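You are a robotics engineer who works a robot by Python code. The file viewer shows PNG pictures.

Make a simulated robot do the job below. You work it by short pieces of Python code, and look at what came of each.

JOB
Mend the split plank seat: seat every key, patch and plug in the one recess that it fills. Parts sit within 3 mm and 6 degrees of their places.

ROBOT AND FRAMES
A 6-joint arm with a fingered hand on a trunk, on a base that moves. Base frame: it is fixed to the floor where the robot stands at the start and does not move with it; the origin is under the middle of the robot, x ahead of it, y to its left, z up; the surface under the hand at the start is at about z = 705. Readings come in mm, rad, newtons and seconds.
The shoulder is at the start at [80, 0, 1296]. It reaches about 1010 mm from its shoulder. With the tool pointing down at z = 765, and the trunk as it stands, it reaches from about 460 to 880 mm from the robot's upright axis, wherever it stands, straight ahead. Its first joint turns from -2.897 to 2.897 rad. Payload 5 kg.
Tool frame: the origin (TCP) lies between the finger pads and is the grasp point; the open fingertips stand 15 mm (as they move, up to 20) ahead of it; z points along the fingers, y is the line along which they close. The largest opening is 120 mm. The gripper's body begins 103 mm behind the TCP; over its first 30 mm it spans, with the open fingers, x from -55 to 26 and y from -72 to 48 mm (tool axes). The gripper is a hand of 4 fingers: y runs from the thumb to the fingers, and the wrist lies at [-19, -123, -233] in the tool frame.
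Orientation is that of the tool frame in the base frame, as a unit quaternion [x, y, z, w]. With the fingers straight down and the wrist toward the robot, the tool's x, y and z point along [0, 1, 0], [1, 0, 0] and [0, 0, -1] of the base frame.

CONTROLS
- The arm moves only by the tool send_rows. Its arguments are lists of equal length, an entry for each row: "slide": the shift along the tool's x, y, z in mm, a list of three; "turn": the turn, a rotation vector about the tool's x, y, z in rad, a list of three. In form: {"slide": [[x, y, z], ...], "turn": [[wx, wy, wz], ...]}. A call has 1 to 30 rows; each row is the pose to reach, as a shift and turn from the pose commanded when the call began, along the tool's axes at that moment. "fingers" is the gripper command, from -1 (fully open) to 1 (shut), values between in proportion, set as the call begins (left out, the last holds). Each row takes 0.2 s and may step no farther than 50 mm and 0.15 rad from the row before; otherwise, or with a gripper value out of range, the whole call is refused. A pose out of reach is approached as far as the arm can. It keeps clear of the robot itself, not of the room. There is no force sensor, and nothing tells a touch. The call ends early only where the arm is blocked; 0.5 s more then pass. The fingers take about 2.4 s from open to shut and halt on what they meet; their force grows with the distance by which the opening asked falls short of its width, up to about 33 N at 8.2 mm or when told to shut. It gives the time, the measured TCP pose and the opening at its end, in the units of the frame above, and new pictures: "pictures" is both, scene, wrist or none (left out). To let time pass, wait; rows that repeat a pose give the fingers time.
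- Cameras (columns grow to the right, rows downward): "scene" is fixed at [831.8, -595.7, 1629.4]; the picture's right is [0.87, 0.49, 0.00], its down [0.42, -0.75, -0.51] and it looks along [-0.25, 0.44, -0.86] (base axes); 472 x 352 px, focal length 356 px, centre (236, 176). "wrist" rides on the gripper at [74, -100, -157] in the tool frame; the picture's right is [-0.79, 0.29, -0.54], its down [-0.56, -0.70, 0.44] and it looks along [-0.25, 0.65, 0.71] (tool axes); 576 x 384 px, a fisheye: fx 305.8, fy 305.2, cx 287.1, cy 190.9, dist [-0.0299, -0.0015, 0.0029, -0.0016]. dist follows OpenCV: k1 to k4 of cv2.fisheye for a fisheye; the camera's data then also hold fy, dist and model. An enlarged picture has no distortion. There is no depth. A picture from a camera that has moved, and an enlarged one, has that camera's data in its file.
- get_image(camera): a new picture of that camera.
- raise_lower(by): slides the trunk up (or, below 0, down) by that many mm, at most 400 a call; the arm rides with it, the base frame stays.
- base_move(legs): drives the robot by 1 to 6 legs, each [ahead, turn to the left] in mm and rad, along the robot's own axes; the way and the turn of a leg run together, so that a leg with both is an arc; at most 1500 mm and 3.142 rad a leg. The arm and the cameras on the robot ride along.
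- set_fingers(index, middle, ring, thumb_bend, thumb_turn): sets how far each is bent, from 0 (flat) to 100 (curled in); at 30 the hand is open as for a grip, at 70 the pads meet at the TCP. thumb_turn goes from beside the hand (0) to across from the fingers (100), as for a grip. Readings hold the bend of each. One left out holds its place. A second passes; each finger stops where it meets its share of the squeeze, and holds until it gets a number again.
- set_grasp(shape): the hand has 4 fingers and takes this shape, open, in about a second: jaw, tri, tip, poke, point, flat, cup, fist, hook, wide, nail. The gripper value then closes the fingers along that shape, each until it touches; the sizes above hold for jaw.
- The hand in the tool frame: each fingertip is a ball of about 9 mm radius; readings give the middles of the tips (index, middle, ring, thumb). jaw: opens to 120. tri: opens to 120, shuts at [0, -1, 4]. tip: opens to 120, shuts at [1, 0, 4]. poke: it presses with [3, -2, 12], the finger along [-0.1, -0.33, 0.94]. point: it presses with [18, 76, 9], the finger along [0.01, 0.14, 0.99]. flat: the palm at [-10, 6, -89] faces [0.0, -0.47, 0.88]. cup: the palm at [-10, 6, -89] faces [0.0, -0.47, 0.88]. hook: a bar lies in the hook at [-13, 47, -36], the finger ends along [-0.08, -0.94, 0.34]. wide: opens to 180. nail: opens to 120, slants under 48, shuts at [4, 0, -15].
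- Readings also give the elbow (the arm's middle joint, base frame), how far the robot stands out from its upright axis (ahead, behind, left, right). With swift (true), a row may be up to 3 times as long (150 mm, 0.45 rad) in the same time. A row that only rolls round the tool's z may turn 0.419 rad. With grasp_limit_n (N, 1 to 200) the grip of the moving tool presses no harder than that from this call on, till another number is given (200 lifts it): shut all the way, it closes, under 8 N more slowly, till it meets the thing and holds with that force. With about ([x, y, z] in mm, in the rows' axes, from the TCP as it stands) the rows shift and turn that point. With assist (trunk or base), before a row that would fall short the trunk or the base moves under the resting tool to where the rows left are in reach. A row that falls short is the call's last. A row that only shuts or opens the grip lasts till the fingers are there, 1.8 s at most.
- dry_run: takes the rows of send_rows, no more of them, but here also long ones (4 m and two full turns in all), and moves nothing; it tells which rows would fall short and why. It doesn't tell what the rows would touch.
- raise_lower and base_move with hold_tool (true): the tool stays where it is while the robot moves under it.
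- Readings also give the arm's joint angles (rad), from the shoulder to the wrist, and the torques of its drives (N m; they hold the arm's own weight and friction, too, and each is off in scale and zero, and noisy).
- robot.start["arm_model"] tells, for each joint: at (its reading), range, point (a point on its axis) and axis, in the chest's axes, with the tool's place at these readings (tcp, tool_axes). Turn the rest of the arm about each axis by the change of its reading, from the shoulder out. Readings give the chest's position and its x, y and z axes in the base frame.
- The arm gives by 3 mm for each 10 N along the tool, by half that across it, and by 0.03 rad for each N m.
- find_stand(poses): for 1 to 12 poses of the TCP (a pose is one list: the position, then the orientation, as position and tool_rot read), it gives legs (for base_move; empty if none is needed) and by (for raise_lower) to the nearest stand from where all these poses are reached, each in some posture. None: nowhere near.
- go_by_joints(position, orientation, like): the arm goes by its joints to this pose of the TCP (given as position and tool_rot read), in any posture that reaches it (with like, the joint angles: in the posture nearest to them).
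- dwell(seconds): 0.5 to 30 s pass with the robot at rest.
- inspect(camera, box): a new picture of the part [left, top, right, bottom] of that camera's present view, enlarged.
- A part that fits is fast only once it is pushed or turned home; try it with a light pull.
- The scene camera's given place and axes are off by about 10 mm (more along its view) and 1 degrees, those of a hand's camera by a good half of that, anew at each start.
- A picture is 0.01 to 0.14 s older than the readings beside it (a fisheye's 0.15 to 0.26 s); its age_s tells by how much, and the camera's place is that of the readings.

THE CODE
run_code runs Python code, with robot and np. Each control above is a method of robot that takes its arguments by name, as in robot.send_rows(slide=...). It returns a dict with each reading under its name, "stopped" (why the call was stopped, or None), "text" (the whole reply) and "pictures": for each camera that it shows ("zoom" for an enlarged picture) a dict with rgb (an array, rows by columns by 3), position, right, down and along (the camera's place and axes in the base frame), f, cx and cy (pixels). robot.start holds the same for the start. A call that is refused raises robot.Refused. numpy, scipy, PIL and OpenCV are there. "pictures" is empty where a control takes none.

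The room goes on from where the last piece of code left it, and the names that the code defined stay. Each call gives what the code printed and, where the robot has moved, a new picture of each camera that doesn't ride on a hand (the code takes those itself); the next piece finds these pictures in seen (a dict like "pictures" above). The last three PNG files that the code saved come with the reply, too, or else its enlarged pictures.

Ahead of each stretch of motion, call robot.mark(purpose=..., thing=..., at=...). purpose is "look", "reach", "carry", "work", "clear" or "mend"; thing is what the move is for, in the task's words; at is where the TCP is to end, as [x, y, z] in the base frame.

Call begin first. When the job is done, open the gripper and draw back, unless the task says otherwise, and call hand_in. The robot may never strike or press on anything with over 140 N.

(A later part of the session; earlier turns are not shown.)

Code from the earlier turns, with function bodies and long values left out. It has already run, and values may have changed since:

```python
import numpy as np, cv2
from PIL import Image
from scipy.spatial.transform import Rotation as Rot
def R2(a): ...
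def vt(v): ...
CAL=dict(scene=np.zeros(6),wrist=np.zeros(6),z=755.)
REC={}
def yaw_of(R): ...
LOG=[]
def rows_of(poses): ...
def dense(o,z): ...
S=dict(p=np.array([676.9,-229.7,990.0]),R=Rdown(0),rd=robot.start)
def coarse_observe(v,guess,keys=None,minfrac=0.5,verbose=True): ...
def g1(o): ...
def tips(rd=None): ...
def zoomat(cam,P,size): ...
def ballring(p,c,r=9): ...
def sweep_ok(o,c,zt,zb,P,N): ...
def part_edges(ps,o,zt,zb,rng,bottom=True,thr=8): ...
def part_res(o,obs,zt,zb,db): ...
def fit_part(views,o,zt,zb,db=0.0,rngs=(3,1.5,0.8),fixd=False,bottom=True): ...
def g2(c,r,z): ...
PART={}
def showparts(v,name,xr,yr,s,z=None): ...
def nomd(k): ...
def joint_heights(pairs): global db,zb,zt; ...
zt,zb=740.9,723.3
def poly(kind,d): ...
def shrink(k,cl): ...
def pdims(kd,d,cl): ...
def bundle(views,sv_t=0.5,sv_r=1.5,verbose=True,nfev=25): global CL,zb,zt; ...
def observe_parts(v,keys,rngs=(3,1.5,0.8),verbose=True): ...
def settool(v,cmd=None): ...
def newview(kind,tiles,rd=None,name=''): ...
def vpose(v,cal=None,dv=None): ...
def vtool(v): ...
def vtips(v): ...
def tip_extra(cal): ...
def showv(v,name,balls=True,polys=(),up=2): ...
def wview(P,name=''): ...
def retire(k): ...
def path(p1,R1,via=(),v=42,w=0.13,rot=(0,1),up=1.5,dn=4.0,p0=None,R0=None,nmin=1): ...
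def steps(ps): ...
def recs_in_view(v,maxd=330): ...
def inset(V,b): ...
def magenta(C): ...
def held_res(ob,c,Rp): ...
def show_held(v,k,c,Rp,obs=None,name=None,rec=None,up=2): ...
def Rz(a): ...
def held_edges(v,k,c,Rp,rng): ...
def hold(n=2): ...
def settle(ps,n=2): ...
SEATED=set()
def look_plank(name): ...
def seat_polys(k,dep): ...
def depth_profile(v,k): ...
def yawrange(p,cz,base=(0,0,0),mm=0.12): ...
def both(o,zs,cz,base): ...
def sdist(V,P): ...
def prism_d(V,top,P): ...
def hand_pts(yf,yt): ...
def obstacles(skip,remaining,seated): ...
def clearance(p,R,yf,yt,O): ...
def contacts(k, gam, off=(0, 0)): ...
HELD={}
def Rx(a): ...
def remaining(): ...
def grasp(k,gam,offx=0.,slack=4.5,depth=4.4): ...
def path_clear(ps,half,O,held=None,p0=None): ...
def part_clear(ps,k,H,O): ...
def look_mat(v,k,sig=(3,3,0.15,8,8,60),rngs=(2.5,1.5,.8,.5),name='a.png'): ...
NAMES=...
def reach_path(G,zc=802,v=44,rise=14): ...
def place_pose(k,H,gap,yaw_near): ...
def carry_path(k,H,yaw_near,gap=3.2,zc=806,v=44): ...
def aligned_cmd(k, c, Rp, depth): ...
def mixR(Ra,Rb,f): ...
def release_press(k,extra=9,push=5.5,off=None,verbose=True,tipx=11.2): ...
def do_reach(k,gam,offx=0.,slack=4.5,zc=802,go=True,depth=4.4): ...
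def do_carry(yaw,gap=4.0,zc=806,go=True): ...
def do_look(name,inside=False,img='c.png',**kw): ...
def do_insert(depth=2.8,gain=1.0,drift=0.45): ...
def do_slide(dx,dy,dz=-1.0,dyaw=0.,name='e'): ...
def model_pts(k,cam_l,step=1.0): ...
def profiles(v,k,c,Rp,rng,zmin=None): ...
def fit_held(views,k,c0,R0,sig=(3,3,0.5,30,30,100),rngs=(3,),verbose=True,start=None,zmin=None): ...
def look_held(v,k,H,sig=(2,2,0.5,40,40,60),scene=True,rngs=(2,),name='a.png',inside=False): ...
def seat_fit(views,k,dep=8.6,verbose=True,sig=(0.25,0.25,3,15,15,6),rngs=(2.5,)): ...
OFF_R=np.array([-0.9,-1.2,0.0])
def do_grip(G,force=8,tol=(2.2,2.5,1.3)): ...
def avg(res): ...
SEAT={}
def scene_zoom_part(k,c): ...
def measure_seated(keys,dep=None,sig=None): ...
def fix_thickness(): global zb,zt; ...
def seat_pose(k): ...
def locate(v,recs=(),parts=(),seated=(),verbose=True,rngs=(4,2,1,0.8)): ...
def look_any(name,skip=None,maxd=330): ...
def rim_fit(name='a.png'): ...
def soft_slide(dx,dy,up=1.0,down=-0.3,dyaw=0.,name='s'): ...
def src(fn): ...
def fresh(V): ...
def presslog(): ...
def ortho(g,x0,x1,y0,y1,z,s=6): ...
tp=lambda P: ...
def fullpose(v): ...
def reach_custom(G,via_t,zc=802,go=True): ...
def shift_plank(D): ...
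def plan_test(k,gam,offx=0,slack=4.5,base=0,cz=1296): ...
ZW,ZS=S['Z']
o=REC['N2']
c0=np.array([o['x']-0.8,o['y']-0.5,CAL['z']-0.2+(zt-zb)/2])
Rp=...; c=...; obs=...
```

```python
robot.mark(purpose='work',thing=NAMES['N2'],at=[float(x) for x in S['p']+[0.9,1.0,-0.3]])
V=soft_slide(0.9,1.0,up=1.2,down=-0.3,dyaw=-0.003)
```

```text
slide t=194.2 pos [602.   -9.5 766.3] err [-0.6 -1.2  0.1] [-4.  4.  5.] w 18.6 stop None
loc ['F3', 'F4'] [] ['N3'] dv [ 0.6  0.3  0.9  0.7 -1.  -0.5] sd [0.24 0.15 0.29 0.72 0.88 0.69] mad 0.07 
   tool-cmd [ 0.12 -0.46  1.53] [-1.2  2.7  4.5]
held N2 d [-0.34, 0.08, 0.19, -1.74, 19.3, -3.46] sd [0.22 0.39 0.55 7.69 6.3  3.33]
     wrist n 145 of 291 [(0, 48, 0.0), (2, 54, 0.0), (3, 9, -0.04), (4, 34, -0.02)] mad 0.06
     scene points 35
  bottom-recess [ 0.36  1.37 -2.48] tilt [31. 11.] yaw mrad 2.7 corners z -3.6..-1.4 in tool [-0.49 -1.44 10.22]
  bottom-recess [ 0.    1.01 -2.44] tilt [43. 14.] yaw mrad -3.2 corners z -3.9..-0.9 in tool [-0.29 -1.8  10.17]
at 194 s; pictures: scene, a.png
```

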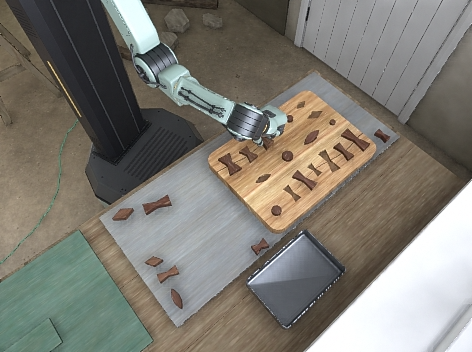

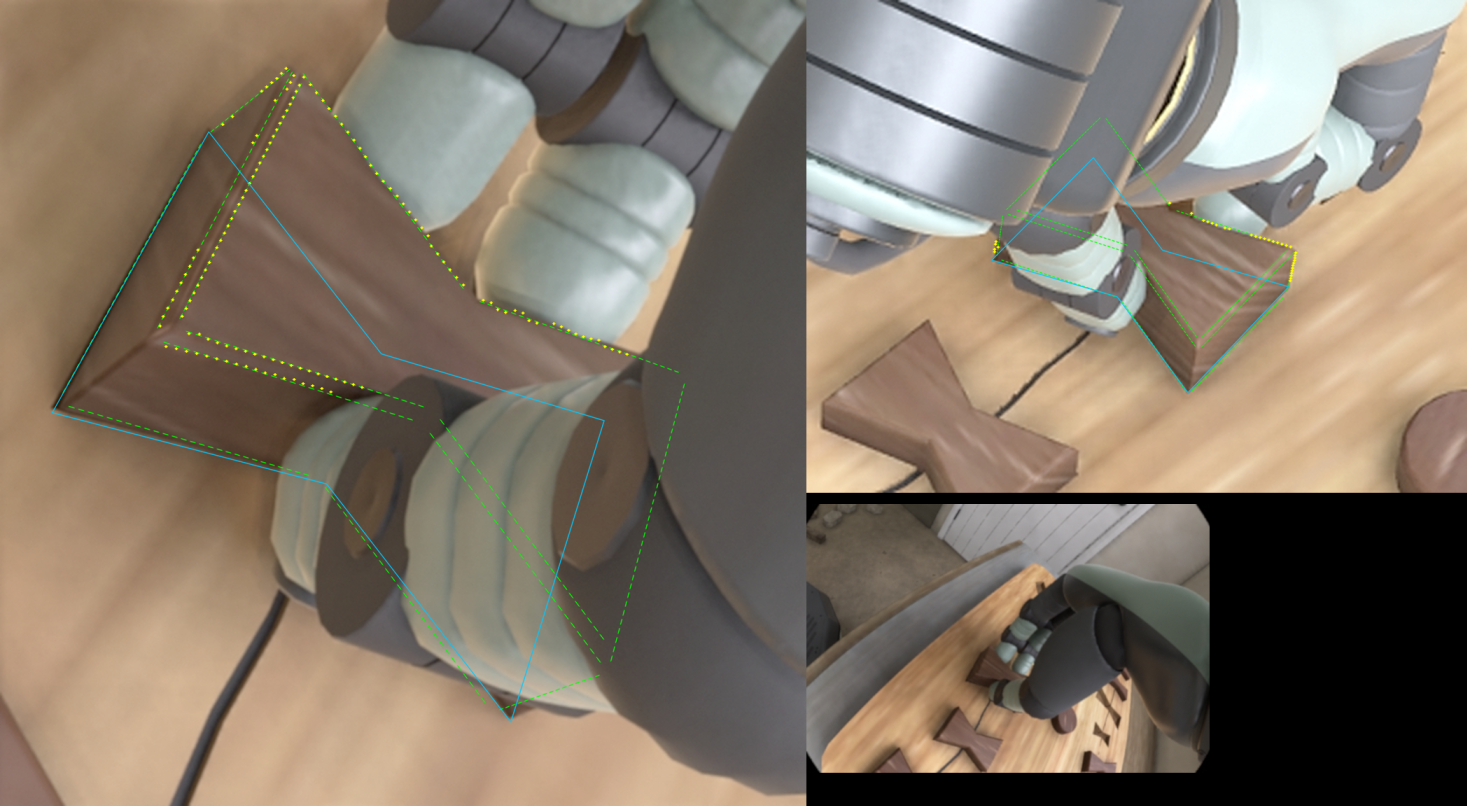

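```python
V=release_press('N2',extra=11,dz0=-0.7)
```

```text
[ 0.7  0.3  5.4 12.4 12.4 11.8  3.7  4.5  3.   2.   0. ] {'margin': np.float64(0.09), 'err': np.float64(0.0), 'elbow': 941, 'dq': np.float64(0.03), 'q': array([ 0.28,  0.47,  0.  ,  1.38,  0.65, -1.88, -1.53])}
press t=197.5 pos [610.8 -36.1 775.5] err [ 0.4 -0.7  5.5] [ 7. -2.  1.] w 28.6 stop None
[[11.2, 22.8, 4.9], [-12.1, 23.7, 4.8], [-32.3, -7.8, -64.7], [0.1, -24.7, 4.4]]
loc ['F4', 'D2'] [] ['N3', 'F5'] dv [-0.1 -0.2 -0.9 -2.3 -1.3 -0.7] sd [0.13 0.09 0.21 0.82 1.01 0.65] mad 0.16 
   tool-cmd [ 0.22 -0.47  5.43] [ 5.  -3.4 -0.2]
held N2 d [-0.02, 0.15, 0.48, 1.12, 3.23, -0.32] sd [0.13 0.18 0.25 5.74 7.06 3.71]
     wrist n 206 of 279 [(0, 36, 0.0), (2, 81, -0.07), (3, 9, -0.04), (4, 80, 0.18)] mad 0.10
  seat N2 bottom below rim 8.12 tilt [ 3. -1.]
at 197 s; pictures: scene, a.png
```

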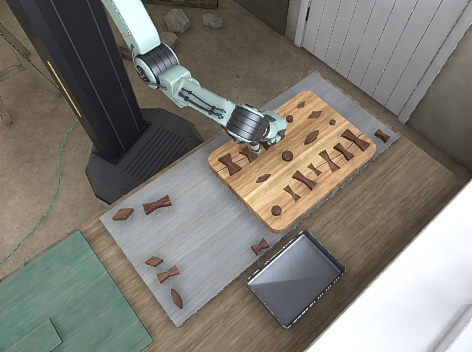

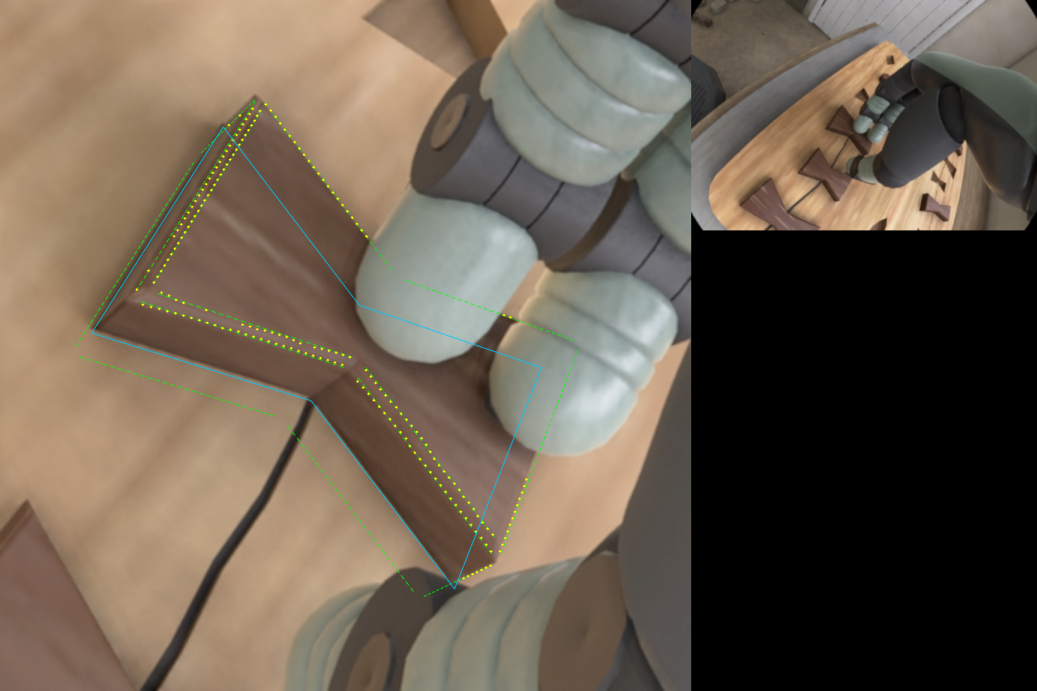

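```python
for k,gs in(('D1',(-63,)),('D2',(-62,-118))):
    d=PART[k]['d']; print(k,d,'face normal from axis',np.degrees(np.arctan2(d[0],d[1])))
    for gam in gs:
        V=poly(PART[k]['kind'],d)@R2(-np.radians(gam)).T; print(gam,'(tool y, tool x)',np.round(V,1).tolist())
        for ox in(-6,-4,-2,0,2,4,6): print('   ',ox,contacts(k,np.radians(gam),(ox,0)))
```

```text
D1 [np.float64(61.320581035026436), np.float64(31.689185771857844)] face normal from axis 62.67103086070842
-63 (tool y, tool x) [[13.9, 27.3], [-14.1, 7.2], [-13.9, -27.3], [14.1, -7.2]]
    -6 [ 23.   15.6 -23. ]
    -4 [ 23.   18.3 -23. ]
    -2 [ 23.   20.8 -23. ]
    0 [ 23.   22.1 -23. ]
    2 [ 23.   22.8 -23. ]
    4 [ 22.9  23.1 -23. ]
    6 [ 22.9  23.1 -23.1]
D2 [np.float64(46.45836861389835), np.float64(24.751306464365225)] face normal from axis 61.95295383365235
-62 (tool y, tool x) [[10.9, 20.5], [-10.9, 5.8], [-10.9, -20.5], [10.9, -5.8]]
    -6 [ 19.9  10.1 -19.9]
    -4 [ 19.9  13.  -19.9]
    -2 [ 19.9  16.  -19.9]
    0 [ 19.9  18.1 -19.9]
    2 [ 19.9  19.2 -19.9]
    4 [ 19.9  19.8 -19.9]
    6 [ 19.9  19.9 -19.9]
-118 (tool y, tool x) [[-10.9, 20.5], [-10.9, -5.8], [10.9, -20.5], [10.9, 5.8]]
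    -6 [ 19.9  19.9 -19.9]
    -4 [ 19.8  19.9 -19.9]
    -2 [ 19.2  19.9 -19.9]
    0 [ 18.1  19.9 -19.9]
    2 [ 16.   19.9 -19.9]
    4 [ 13.   19.9 -19.9]
    6 [ 10.1  19.9 -19.9]
at 197 s; pictures: none, as the robot has not moved
```

```python
OFFS=np.array([-0.3,-1.4,0.0])
G=do_reach('D1',-63,offx=3)
```

```text
D1 yaw -3 w 37 20 {'margin': np.float64(0.05), 'err': np.float64(0.0), 'elbow': 901, 'dq': np.float64(0.09), 'q': array([ 1.21,  0.18,  0.  ,  1.69,  0.61, -1.56, -1.06])} clear (15.7, 'F3', 18)
Traceback (most recent call last):
  File "code123", line 2, in <module>
    G=do_reach('D1',-63,offx=3)
AssertionError
at 197 s; pictures: none, as the robot has not moved
```

```python
G=do_reach('D1',-63,offx=3,zc=793,go=False)
G=do_reach('D1',-63,offx=3,zc=793)
```

```text
D1 yaw -3 w 37 20 {'margin': np.float64(0.06), 'err': np.float64(0.0), 'elbow': 901, 'dq': np.float64(0.09), 'q': array([ 1.21,  0.18,  0.  ,  1.69,  0.61, -1.56, -1.06])} clear (15.7, 'F3', 18)
D1 yaw -3 w 37 20 {'margin': np.float64(0.06), 'err': np.float64(0.0), 'elbow': 901, 'dq': np.float64(0.09), 'q': array([ 1.21,  0.18,  0.  ,  1.69,  0.61, -1.56, -1.06])} clear (15.7, 'F3', 18)
reach t=201.5 pos [ 371.2 -405.7  738. ] err [ 0.3 -1.  -0.2] [-2.  1.  3.] w 35.7 stop None
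loc [] ['F3'] [] dv [ 1.3 -0.5  0.5  0.1 -0.3 -1.4] sd [0.54 0.27 0.53 2.4  2.44 2.33] mad 0.13 
   tool-cmd [ 1.37 -1.58  0.54] [-1.1  0.2  0.3]
held D1 d [0.99, -0.23, -0.01, -0.58, -0.78, 1.0] sd [0.14 0.08 0.14 4.98 5.99 6.31]
     wrist n 166 of 288 [(0, 47, 0.05), (1, 32, 0.06), (2, 38, 0.09), (3, 16, -0.11), (4, 33, -0.05)] mad 0.07
  in tool [-3.07 -1.67 10.05] tilt [-1.  1.]
  off by (tool axes) [-0.07 -0.7   0.53]
at 202 s; pictures: scene, a.png
```

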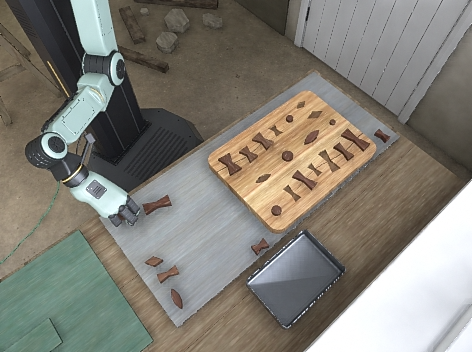

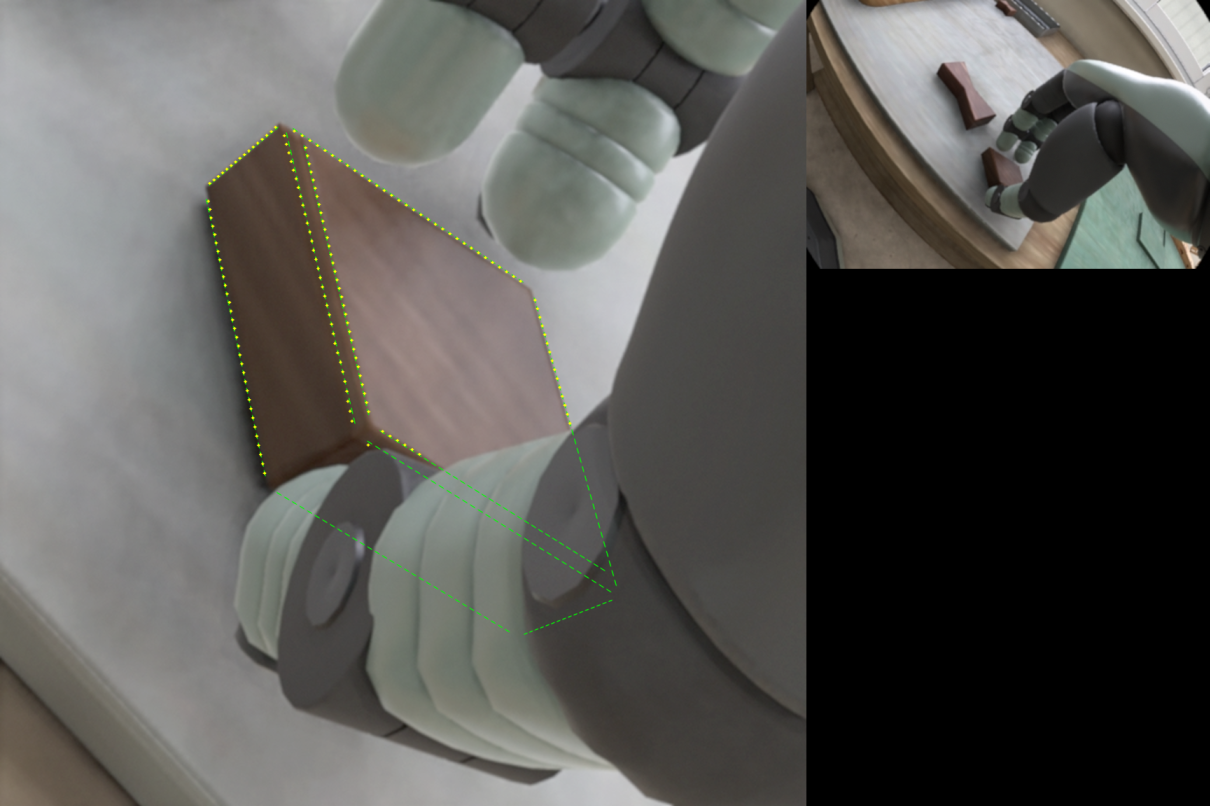

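```python
H=do_grip(G,force=8,tol=(1.5,2.5,1.3))
old={k:SEAT[k][0].copy() for k in SEAT}
measure_seated(sorted(SEATED))
for k in old: print(k,np.round(SEAT[k][0]-old[k],2)[:2],end='; ')
```

```text
grip t=203.2 pos [ 371.2 -405.6  738. ] err [ 0.3 -0.9 -0.2] [1. 1. 3.] w 24.7 stop None
[[10.9, 21.2, 4.1], [-12.3, 21.1, 5.0], [-32.6, -6.8, -73.7], [0.0, -21.8, 2.7]]
loc [] ['F3'] [] dv [ 0.4 -0.4  0.  -0.6  0.4  0.4] sd [0.65 0.28 0.53 2.42 2.43 2.36] mad 0.21 
   tool-cmd [ 0.41 -1.27  0.08] [-0.3  0.9  2.3]
held D1 d [1.5, -0.84, 0.05, -1.03, 4.11, -27.8] sd [ 0.21  0.1   0.23  8.09 13.15 10.01]
     wrist n 148 of 288 [(0, 41, 0.03), (1, 29, 0.02), (2, 31, 0.07), (3, 16, -0.05), (4, 31, -0.04)] mad 0.06
  in tool [-3.93 -0.14  9.58] tilt [4. 1.]
F1 [-0.31  0.41  0.  ] yaw 0.5 n 125 of 125
F2 [-0.29  0.46  0.  ] yaw 2.1 n 93 of 93
F5 [-0.08  0.32  0.  ] yaw -0.1 n 103 of 103
L1 [0.01 0.58 0.01] yaw -18.1 n 79 of 79
N2 [-0.24  0.39  0.  ] yaw 0.6 n 96 of 102
N3 [-0.28  0.87  0.01] yaw -3.8 n 89 of 90
N4 [-0.4   0.82  0.01] yaw -0.9 n 113 of 115
P1 [0.35 0.24 0.  ] yaw -0.0 n 38 of 38
P2 [-0.14  0.67  0.01] yaw 0.0 n 38 of 38
P3 [-0.13  0.12  0.  ] yaw -0.0 n 38 of 38
P4 [-0.21  0.23  0.  ] yaw -0.0 n 38 of 38
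P2 [ 0.08 -0.07]; N4 [0.02 0.03]; P3 [ 0.06 -0.01]; N3 [0.04 0.01]; P4 [-0.   -0.02]; F1 [-0.15  0.  ]; F5 [ 0.01 -0.01]; P1 [ 0.   -0.01]; F2 [-0.01  0.  ]; L1 [-0.01 -0.01];
at 203 s; pictures: scene, b.png
```

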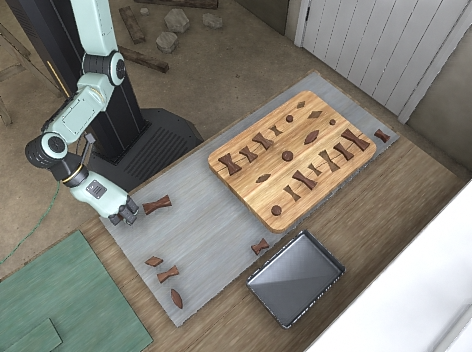

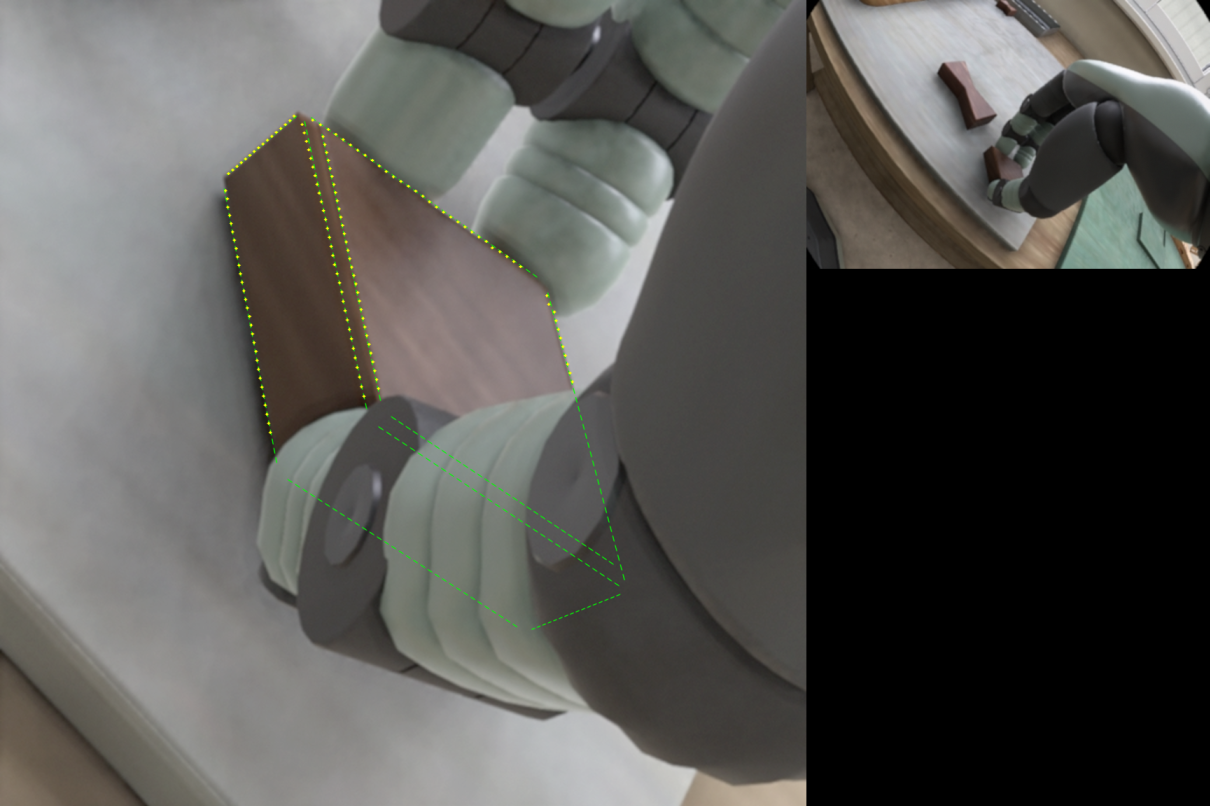

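```python
OFFS=np.array([0.3,-0.7,0.6])
V=do_carry(-3,zc=808)
```

```text
D1 carry 25 yaw -2 {'margin': np.float64(0.32), 'err': np.float64(0.0), 'elbow': 888, 'dq': np.float64(0.12), 'q': array([-0.3 ,  0.35,  0.  ,  1.55, -0.22, -1.25,  0.34])} hand (9.3, 'plank', 22) part (17.9, 'plank')
carry t=208.4 pos [699.6 169.3 773.3] err [ 0.6 -1.1  0.4] [-0. -2. -3.] w 24.1 stop None
[[10.9, 21.2, 4.1], [-12.3, 21.1, 5.0], [-33.7, -5.1, -77.8], [0.0, -21.8, 2.7]]
loc ['F4', 'D2'] ['F4'] ['P3'] dv [-0.  -0.9  0.2 -0.7 -1.6  1.2] sd [0.07 0.1  0.22 0.59 0.96 0.26] mad 0.05 
   tool-cmd [ 1.03 -2.73  0.79] [-1.4 -2.7 -1.7]
held D1 d [0.06, -0.29, 0.08, -4.22, 4.03, 13.86] sd [ 0.35  0.15  0.38  8.61 14.22 11.  ]
     wrist n 139 of 288 [(0, 36, 0.03), (1, 26, 0.04), (2, 31, 0.09), (3, 16, -0.03), (4, 30, -0.01)] mad 0.07
     scene points 76
  bottom-recess [ 0.8  -2.41  4.29] tilt [0. 7.] yaw mrad 10.3 corners z 4.1..4.5 in tool [-4.22 -0.06  9.5 ]
  bottom-recess [ 0.1  -2.58  4.36] tilt [2. 4.] yaw mrad -11.6 corners z 4.2..4.5 in tool [-4.44 -0.74  9.39]
at 208 s; pictures: scene, c.png
```

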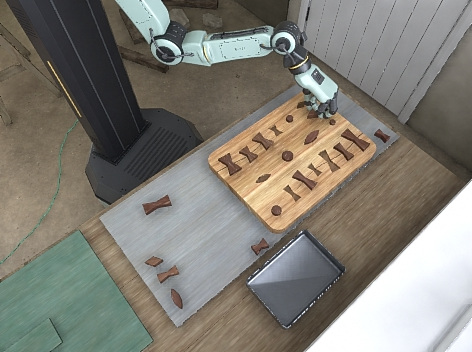

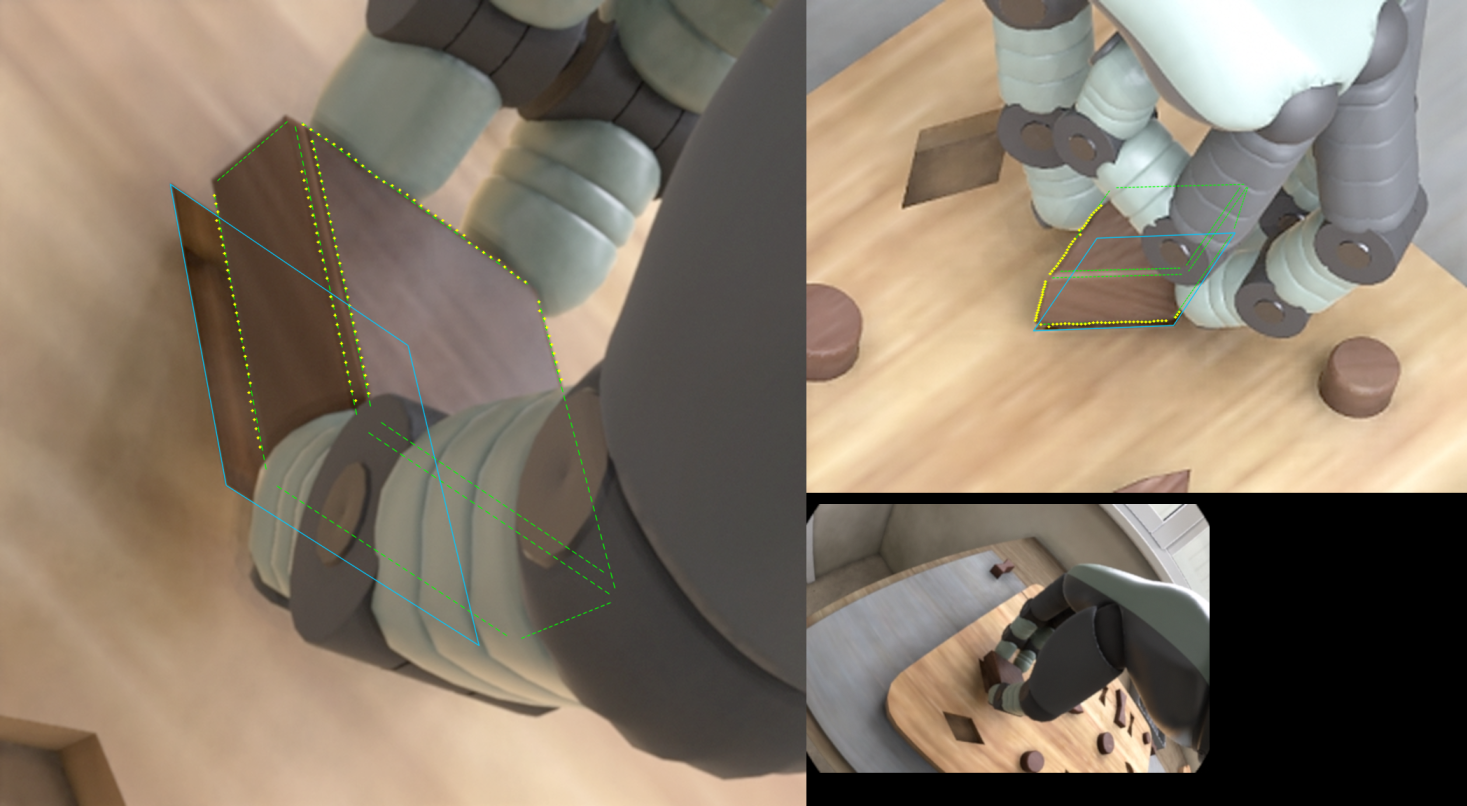

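```python
o=REC['D1']; print(HELD['c']-[o['x'],o['y'],0])
HELD['c']=HELD['c']+[0.2,0.1,0]; HELD['Rp']=Rz(0.003)@HELD['Rp']
OFFS=np.array([0.1,-0.9,0.5])
V=do_insert(drift=0.5,depth=2.8)
```

```text
[  0.25803261  -2.5057779  764.26073863]
  shift [-0.04  1.45 -4.17] [ 4.7 -1.9  4.2] gap 4.3
insert t=210.5 pos [698.8 171.8 766.8] err [-0.1 -0.1  0.9] [-2. -6.  1.] w 24.1 stop None
[[10.9, 21.2, 4.1], [-12.1, 21.0, 3.9], [-33.7, -5.1, -77.8], [0.0, -21.8, 2.7]]
loc ['F4', 'D2'] ['F4'] ['P3'] dv [-0.2 -1.3 -0.6  0.5 -2.4  1.3] sd [0.08 0.11 0.21 0.56 0.88 0.26] mad 0.06 
   tool-cmd [ 0.4  -1.63  0.74] [-1.7 -8.1  2.2]
held D1 d [0.25, 0.22, 0.33, -5.34, 3.38, 10.34] sd [ 0.5   0.23  0.54  9.36 15.85 11.69]
     wrist n 113 of 220 [(0, 38, -0.0), (2, 31, 0.05), (3, 14, -0.0), (4, 30, -0.03)] mad 0.06
     scene points 36
  bottom-recess [-0.04  0.25 -2.36] tilt [-2.  6.] yaw mrad 11.3 corners z -2.5..-2.2 in tool [-4.17 -0.34  9.1 ]
  bottom-recess [-0.32  0.21 -2.28] tilt [17. 16.] yaw mrad -6.6 corners z -3.0..-1.6 in tool [-4.11 -0.45  9.01]
at 210 s; pictures: scene, a.png
```

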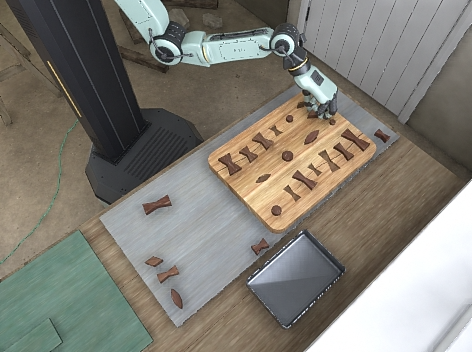

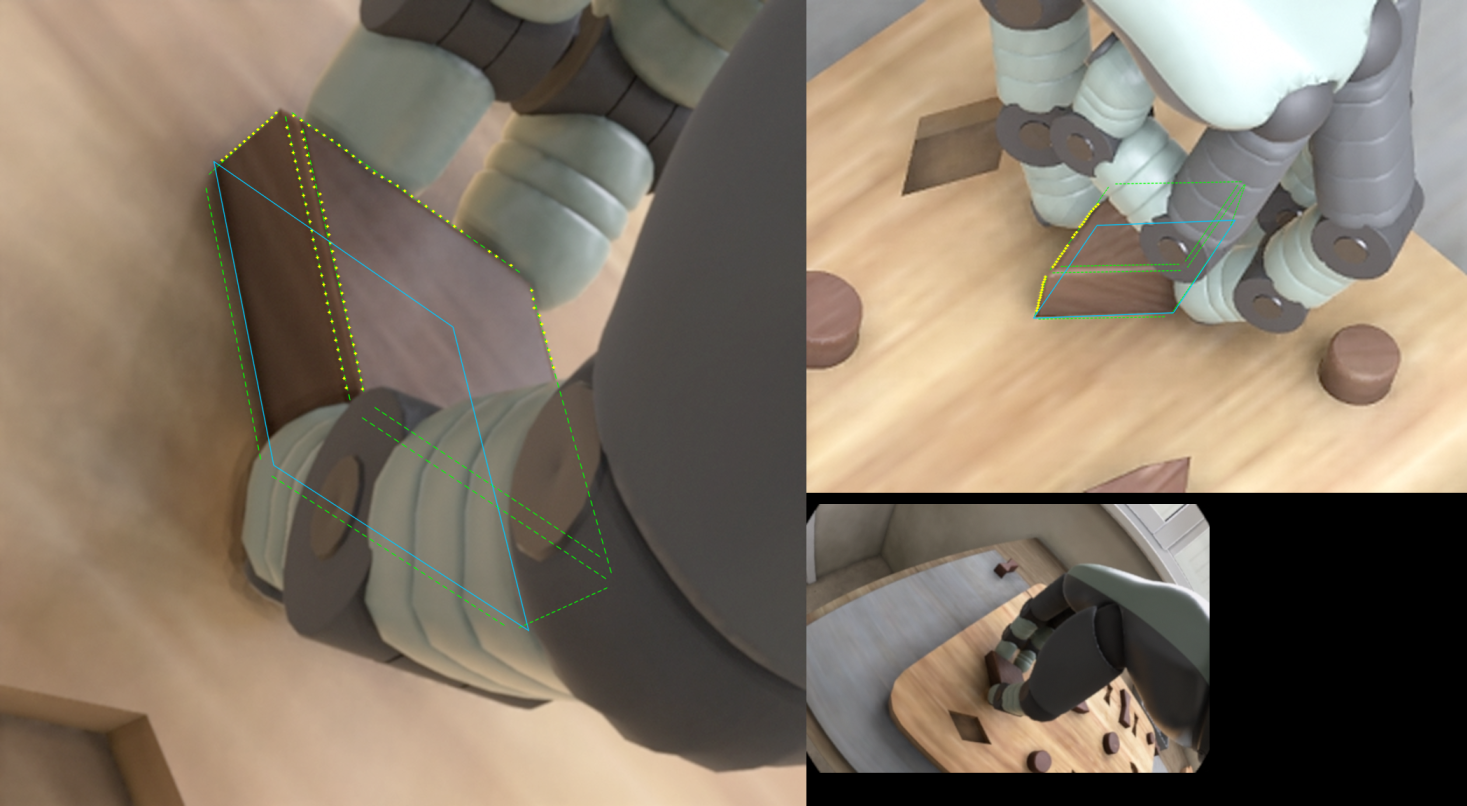

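```python
V=release_press('D1',extra=11,dz0=-0.6)
```

```text
[ 0.6  0.3  5.6 12.9 12.9 12.3  3.9  4.5  3.   2.   0. ] {'margin': np.float64(0.63), 'err': np.float64(0.0), 'elbow': 921, 'dq': np.float64(0.05), 'q': array([-0.28,  0.32,  0.  ,  1.62, -0.18, -1.34,  0.3 ])}
press t=213.8 pos [674.1 156.5 774. ] err [ 1.3 -0.4  3.9] [ -1. -14.   1.] w 36.1 stop None
[[11.1, 25.6, 4.5], [-11.1, 25.8, 3.5], [-32.6, -9.3, -65.3], [0.6, -28.1, 3.8]]
loc ['D2'] [] ['P2', 'P3'] dv [-0.2 -1.  -0.3  0.9 -0.5  0.4] sd [0.12 0.1  0.29 1.48 2.36 0.91] mad 0.09 
   tool-cmd [ 1.13 -1.22  4.3 ] [  0.1 -13.8   2. ]
held D1 d [0.15, 0.37, 0.33, 8.24, 11.97, -0.54] sd [0.2  0.11 0.25 5.73 6.4  4.82]
     wrist n 179 of 206 [(0, 42, 0.03), (2, 64, 0.08), (3, 14, -0.09), (4, 59, -0.05)] mad 0.07
  seat D1 bottom below rim 8.27 tilt [12. -8.]
at 214 s; pictures: scene, a.png
```

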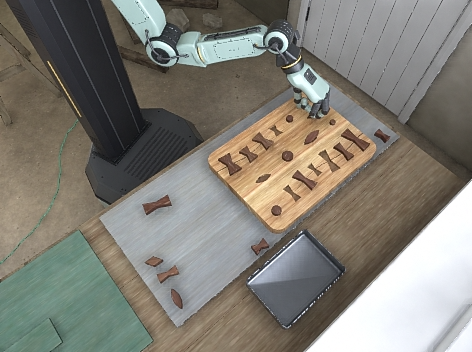

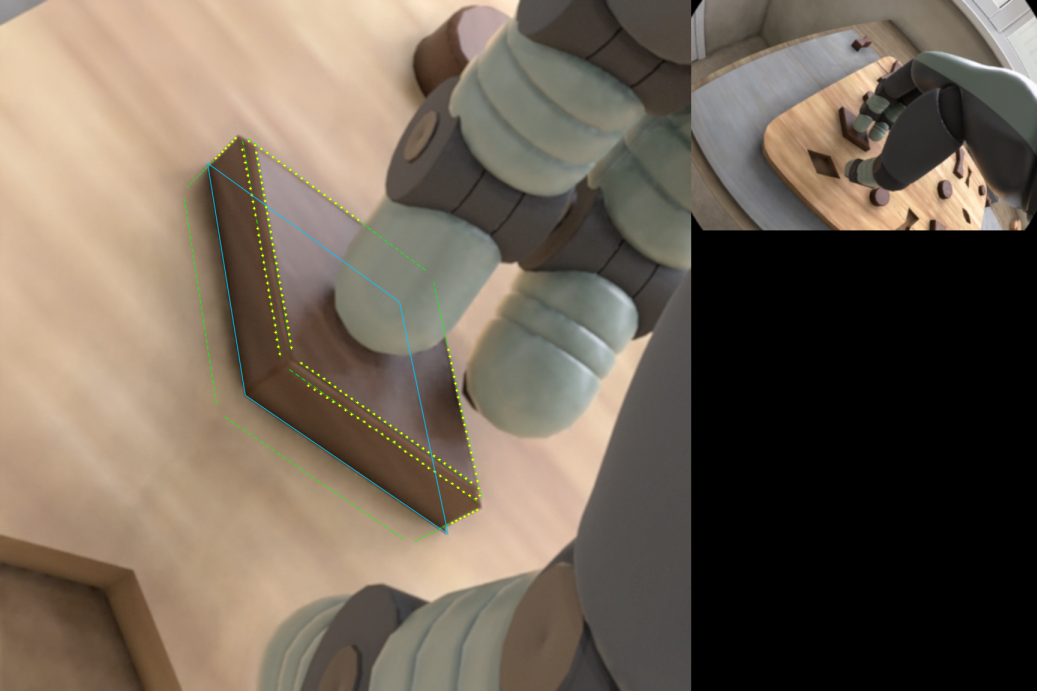

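```python
OFFS=OFF_R; print(PART['F6'])
G=do_reach('F6',-180,go=False)
ps=reach_path(G,802); sl,tn=rows_of(ps); print(robot.dry_run(slide=sl,turn=tn)['text'])
for tag,p,R,r in LOG:
    if tag=='reach': print(np.round(p),round(np.degrees(yaw_of(R))),np.round(np.array(r['position'])-p,1))
```

```text
{'kind': 'key', 'x': np.float64(575.40782173556), 'y': np.float64(-484.371276314085), 'a': np.float64(1.0069374530725337), 'd': [np.float64(51.672871576921665), np.float64(22.58696924556726), np.float64(9.853512899681222)]}
F6 yaw -122 w 61 26 {'margin': np.float64(0.25), 'err': np.float64(0.0), 'elbow': 911, 'dq': np.float64(0.16), 'q': array([ 0.59,  0.83,  0.  ,  0.61, -0.67, -1.46,  1.63])} clear (20.6, 'D2', 22)
every row is in reach
fingertips at the last pose, as now bent (base frame): [[572.0, -512.0, 735.0], [553.0, -501.0, 735.0], [554.0, -458.0, 803.0], [591.0, -461.0, 735.0]]
[ 627. -401.  739.] -36 [-1.6 -0.9  0.9]
[ 654. -469.  740.] -30 [-1.1 -1.8  0.6]
[ 439. -432.  739.] -102 [-1.1 -0.9  1. ]
[ 487. -440.  738.] 8 [-0.8 -0.8  0.6]
[ 506. -367.  738.] -87 [-0.5 -0.6 -0.8]
[678. 322. 738.] -22 [-0.  -1.9 -1.9]
[ 404. -278.  738.] -15 [ 0.5 -2.1 -0. ]
[754. 278. 739.] 37 [ 1.  -1.8  0.2]
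[649. 296. 739.] 62 [-0.8 -1.2  1.6]
[841. 233. 738.] -10 [ 1.5 -1.3  0.1]
[ 371. -405.  738.] -3 [ 0.3 -1.  -0.2]
at 214 s; pictures: scene
```

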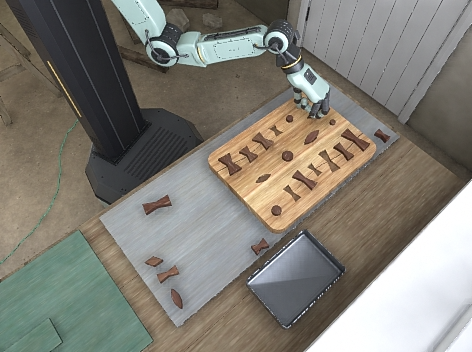

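```python
OFFS=np.array([-0.8,-0.9,0.2])
G=do_reach('F6',-180)
```

```text
F6 yaw -122 w 61 26 {'margin': np.float64(0.25), 'err': np.float64(0.0), 'elbow': 911, 'dq': np.float64(0.16), 'q': array([ 0.59,  0.83,  0.  ,  0.61, -0.67, -1.46,  1.63])} clear (20.6, 'D2', 22)
reach t=219.2 pos [ 576.1 -485.1  738.4] err [ 0.3 -1.   0.4] [-1. -2.  1.] w 60.8 stop None
loc [] ['L2'] [] dv [ 0.8  0.6 -0.8  0.3  0.2  0.4] sd [0.43 0.4  0.59 2.49 2.46 2.44] mad 0.09 
   tool-cmd [ 0.87 -0.89  0.36] [-0.1 -2.2  0.6]
held F6 d [0.63, -0.54, 0.01, 0.32, 10.27, -4.14] sd [0.12 0.09 0.14 3.91 4.11 2.59]
     wrist n 255 of 304 [(0, 64, 0.0), (1, 56, 0.03), (2, 58, -0.1), (3, 16, 0.03), (4, 61, 0.02)] mad 0.06
  in tool [-0.6   0.09  9.69] tilt [10. -0.]
  off by (tool axes) [-0.6   1.03  0.17]
at 219 s; pictures: scene, a.png
```

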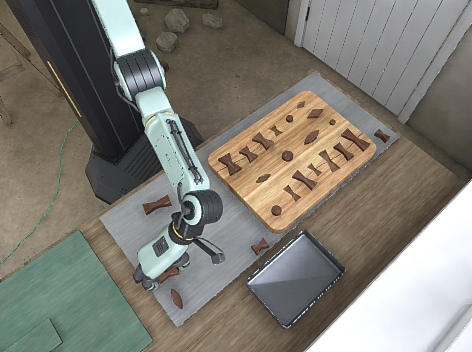

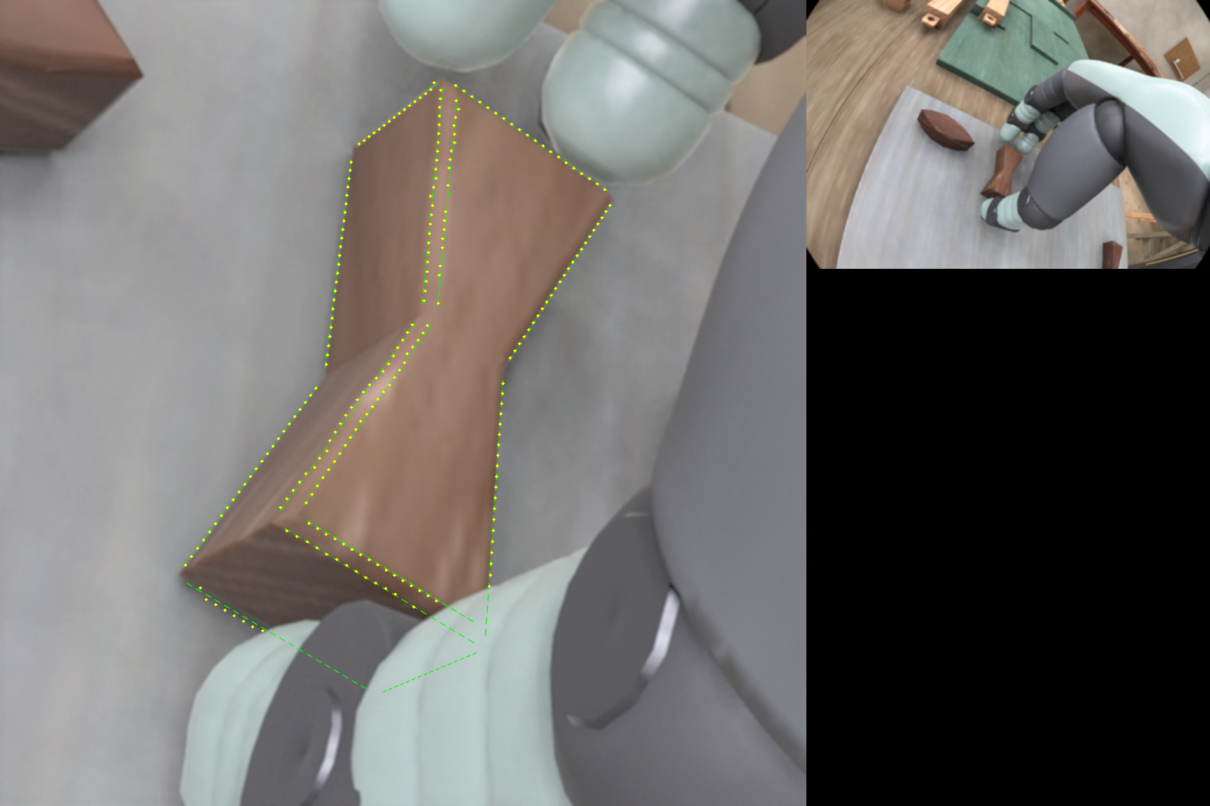

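```python
H=do_grip(G,force=8,tol=(1.3,2.5,1.3))
measure_seated(['D1'])
```

```text
grip t=220.7 pos [ 576.1 -485.1  738.5] err [ 0.3 -1.   0.5] [-1. -2.  1.] w 46.1 stop None
[[12.0, 32.5, 5.2], [-11.2, 32.1, 5.3], [-33.5, -7.8, -71.9], [0.0, -34.7, 4.7]]
loc [] ['L2'] [] dv [ 0.   0.2 -0.5 -0.   0.1 -0.3] sd [0.42 0.41 0.6  2.49 2.47 2.42] mad 0.18 
   tool-cmd [ 0.08 -1.3   0.78] [-0.5 -2.3 -0.1]
held F6 d [0.1, -0.38, -0.06, 14.38, 24.67, -15.89] sd [0.19 0.12 0.23 5.85 5.27 2.8 ]
     wrist n 205 of 304 [(0, 58, 0.03), (1, 52, 0.01), (2, 37, -0.03), (3, 12, 0.04), (4, 46, 0.0)] mad 0.05
  in tool [-0.69 -0.54 10.16] tilt [ 25. -15.]
D1 [0.33 0.88 0.01] yaw -8.0 n 78 of 78
at 221 s; pictures: scene, b.png
```

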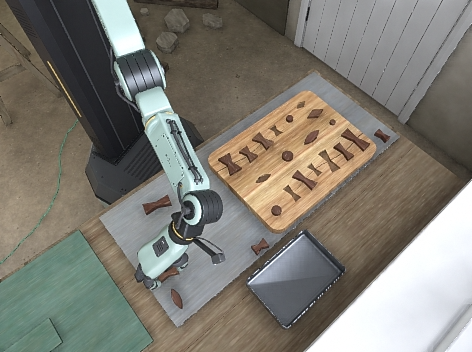

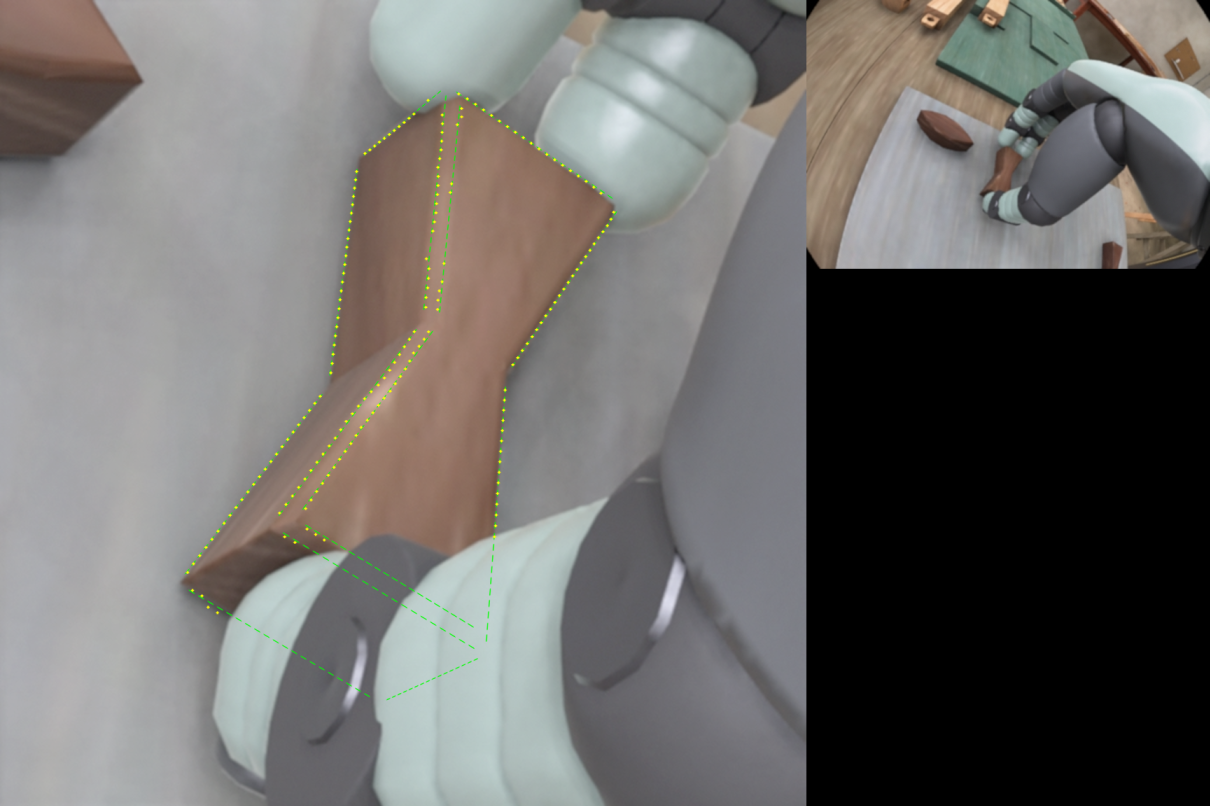

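```python
OFFS=np.array([0.2,-1.3,0.5])
V=do_carry(-20,zc=808)
```

```text
F6 carry 23 yaw -20 {'margin': np.float64(0.41), 'err': np.float64(0.0), 'elbow': 945, 'dq': np.float64(0.21), 'q': array([ 0.19,  0.47,  0.  ,  1.36, -0.08, -1.17,  0.16])} hand (10.0, 'plank', 20) part (18.0, 'plank')
carry t=225.5 pos [ 755.7 -125.7  773.8] err [-0.2 -0.2  0.2] [-0. -1. -3.] w 46.8 stop None
[[10.8, 31.5, 4.7], [-11.2, 32.1, 5.3], [-32.8, -4.9, -78.1], [0.1, -35.4, 3.0]]
loc ['F3', 'F4'] ['N1'] ['F5', 'P3', 'F2'] dv [-0.  -0.3 -0.7 -0.8 -1.2  0.6] sd [0.1  0.05 0.11 0.67 1.51 0.64] mad 0.20 
   tool-cmd [-0.03 -0.29 -0.05] [-0.9 -2.  -3.2]
held F6 d [-1.09, 0.98, 0.29, 93.32, 14.05, -4.84] sd [0.2  0.22 0.36 5.35 7.63 3.66]
     wrist n 195 of 304 [(0, 49, -0.02), (1, 53, 0.0), (2, 46, -0.01), (3, 8, 0.05), (4, 39, 0.0)] mad 0.05
     scene points 14
  bottom-recess [-1.39  2.79  3.78] tilt [ 11. -91.] yaw mrad -8.2 corners z 1.8..5.8 in tool [-0.13 -1.89  9.86]
  bottom-recess [-0.72  1.31  3.31] tilt [-11. -23.] yaw mrad -2.2 corners z 3.0..3.6 in tool [-0.8  -1.16 10.29]
at 226 s; pictures: scene, c.png
```

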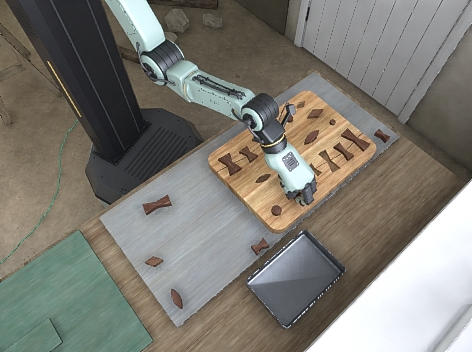

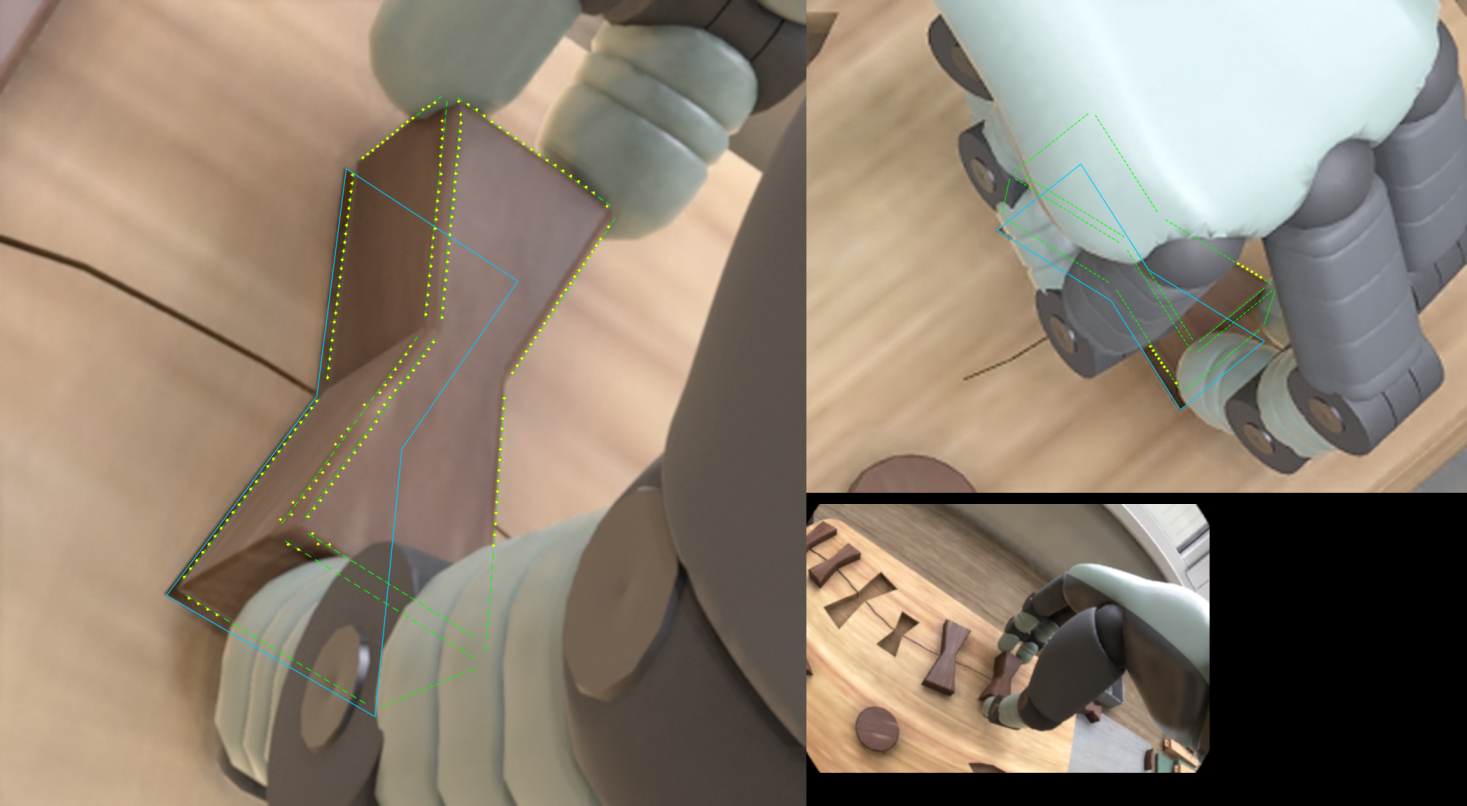

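```python
ZW,ZS=S['Z']; k='F6'; o=REC[k]
def rep(c,Rp): print('   ->',np.round(c+Rp@[0,0,-(zt-zb)/2]-[o['x'],o['y'],CAL['z']],2),'tilt',np.round(Rp[:2,2]*1000),'yaw %.1f'%(((np.arctan2(Rp[1,0],Rp[0,0])-o['a']+np.pi/2)%np.pi-np.pi/2)*1000))
c0=np.array([o['x']-1,o['y']+1.5,CAL['z']+3.6+(zt-zb)/2]); ims=[]
ax=np.array([np.cos(o['a']),np.sin(o['a']),0])
for roll in(0,0.04,0.09):
    R0=Rot.from_rotvec(ax*roll).as_matrix()@Rz(o['a'])
    c,Rp,obs=fit_held([ZW],k,c0,R0,sig=(2,2,0.4,30,30,40),rngs=(1.5,.8,.5)); rep(c,Rp); ims.append(show_held(ZW,k,c,Rp,obs,None,k)[80:1080,200:950])
Image.fromarray(np.hstack([ims[0],ims[2]])).save('a.png')
Image.fromarray(cv2.resize(ZW['tiles'][0]['rgb'],None,fx=2.5,fy=2.5,interpolation=cv2.INTER_CUBIC)).save('b.png'); print(len(ZW['tiles']))
```

```text
held F6 d [0.15, -0.33, -0.2, 26.36, -16.29, 1.02] sd [0.19 0.2  0.32 4.75 6.63 3.14]
     wrist n 213 of 304 [(0, 55, 0.06), (1, 52, -0.02), (2, 51, 0.07), (3, 14, 0.11), (4, 41, 0.06)] mad 0.07
   -> [-0.7  1.4  3.4] tilt [-16. -26.] yaw 0.9
held F6 d [-0.3, 0.5, 0.18, 52.71, 23.84, -8.33] sd [0.18 0.2  0.32 5.34 7.52 3.5 ]
     wrist n 196 of 304 [(0, 50, -0.03), (1, 53, 0.0), (2, 46, -0.01), (3, 8, 0.07), (4, 39, -0.0)] mad 0.05
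   -> [-1.39  2.81  3.82] tilt [  9. -90.] yaw -7.5
held F6 d [-0.29, 0.49, 0.16, 7.44, 40.43, -6.82] sd [0.18 0.19 0.32 5.28 7.61 3.41]
     wrist n 194 of 304 [(0, 50, -0.03), (1, 53, 0.01), (2, 45, -0.01), (3, 7, 0.06), (4, 39, -0.02)] mad 0.06
   -> [-1.37  2.82  3.8 ] tilt [  8. -92.] yaw -7.0
1
at 226 s; pictures: a.png, b.png
```

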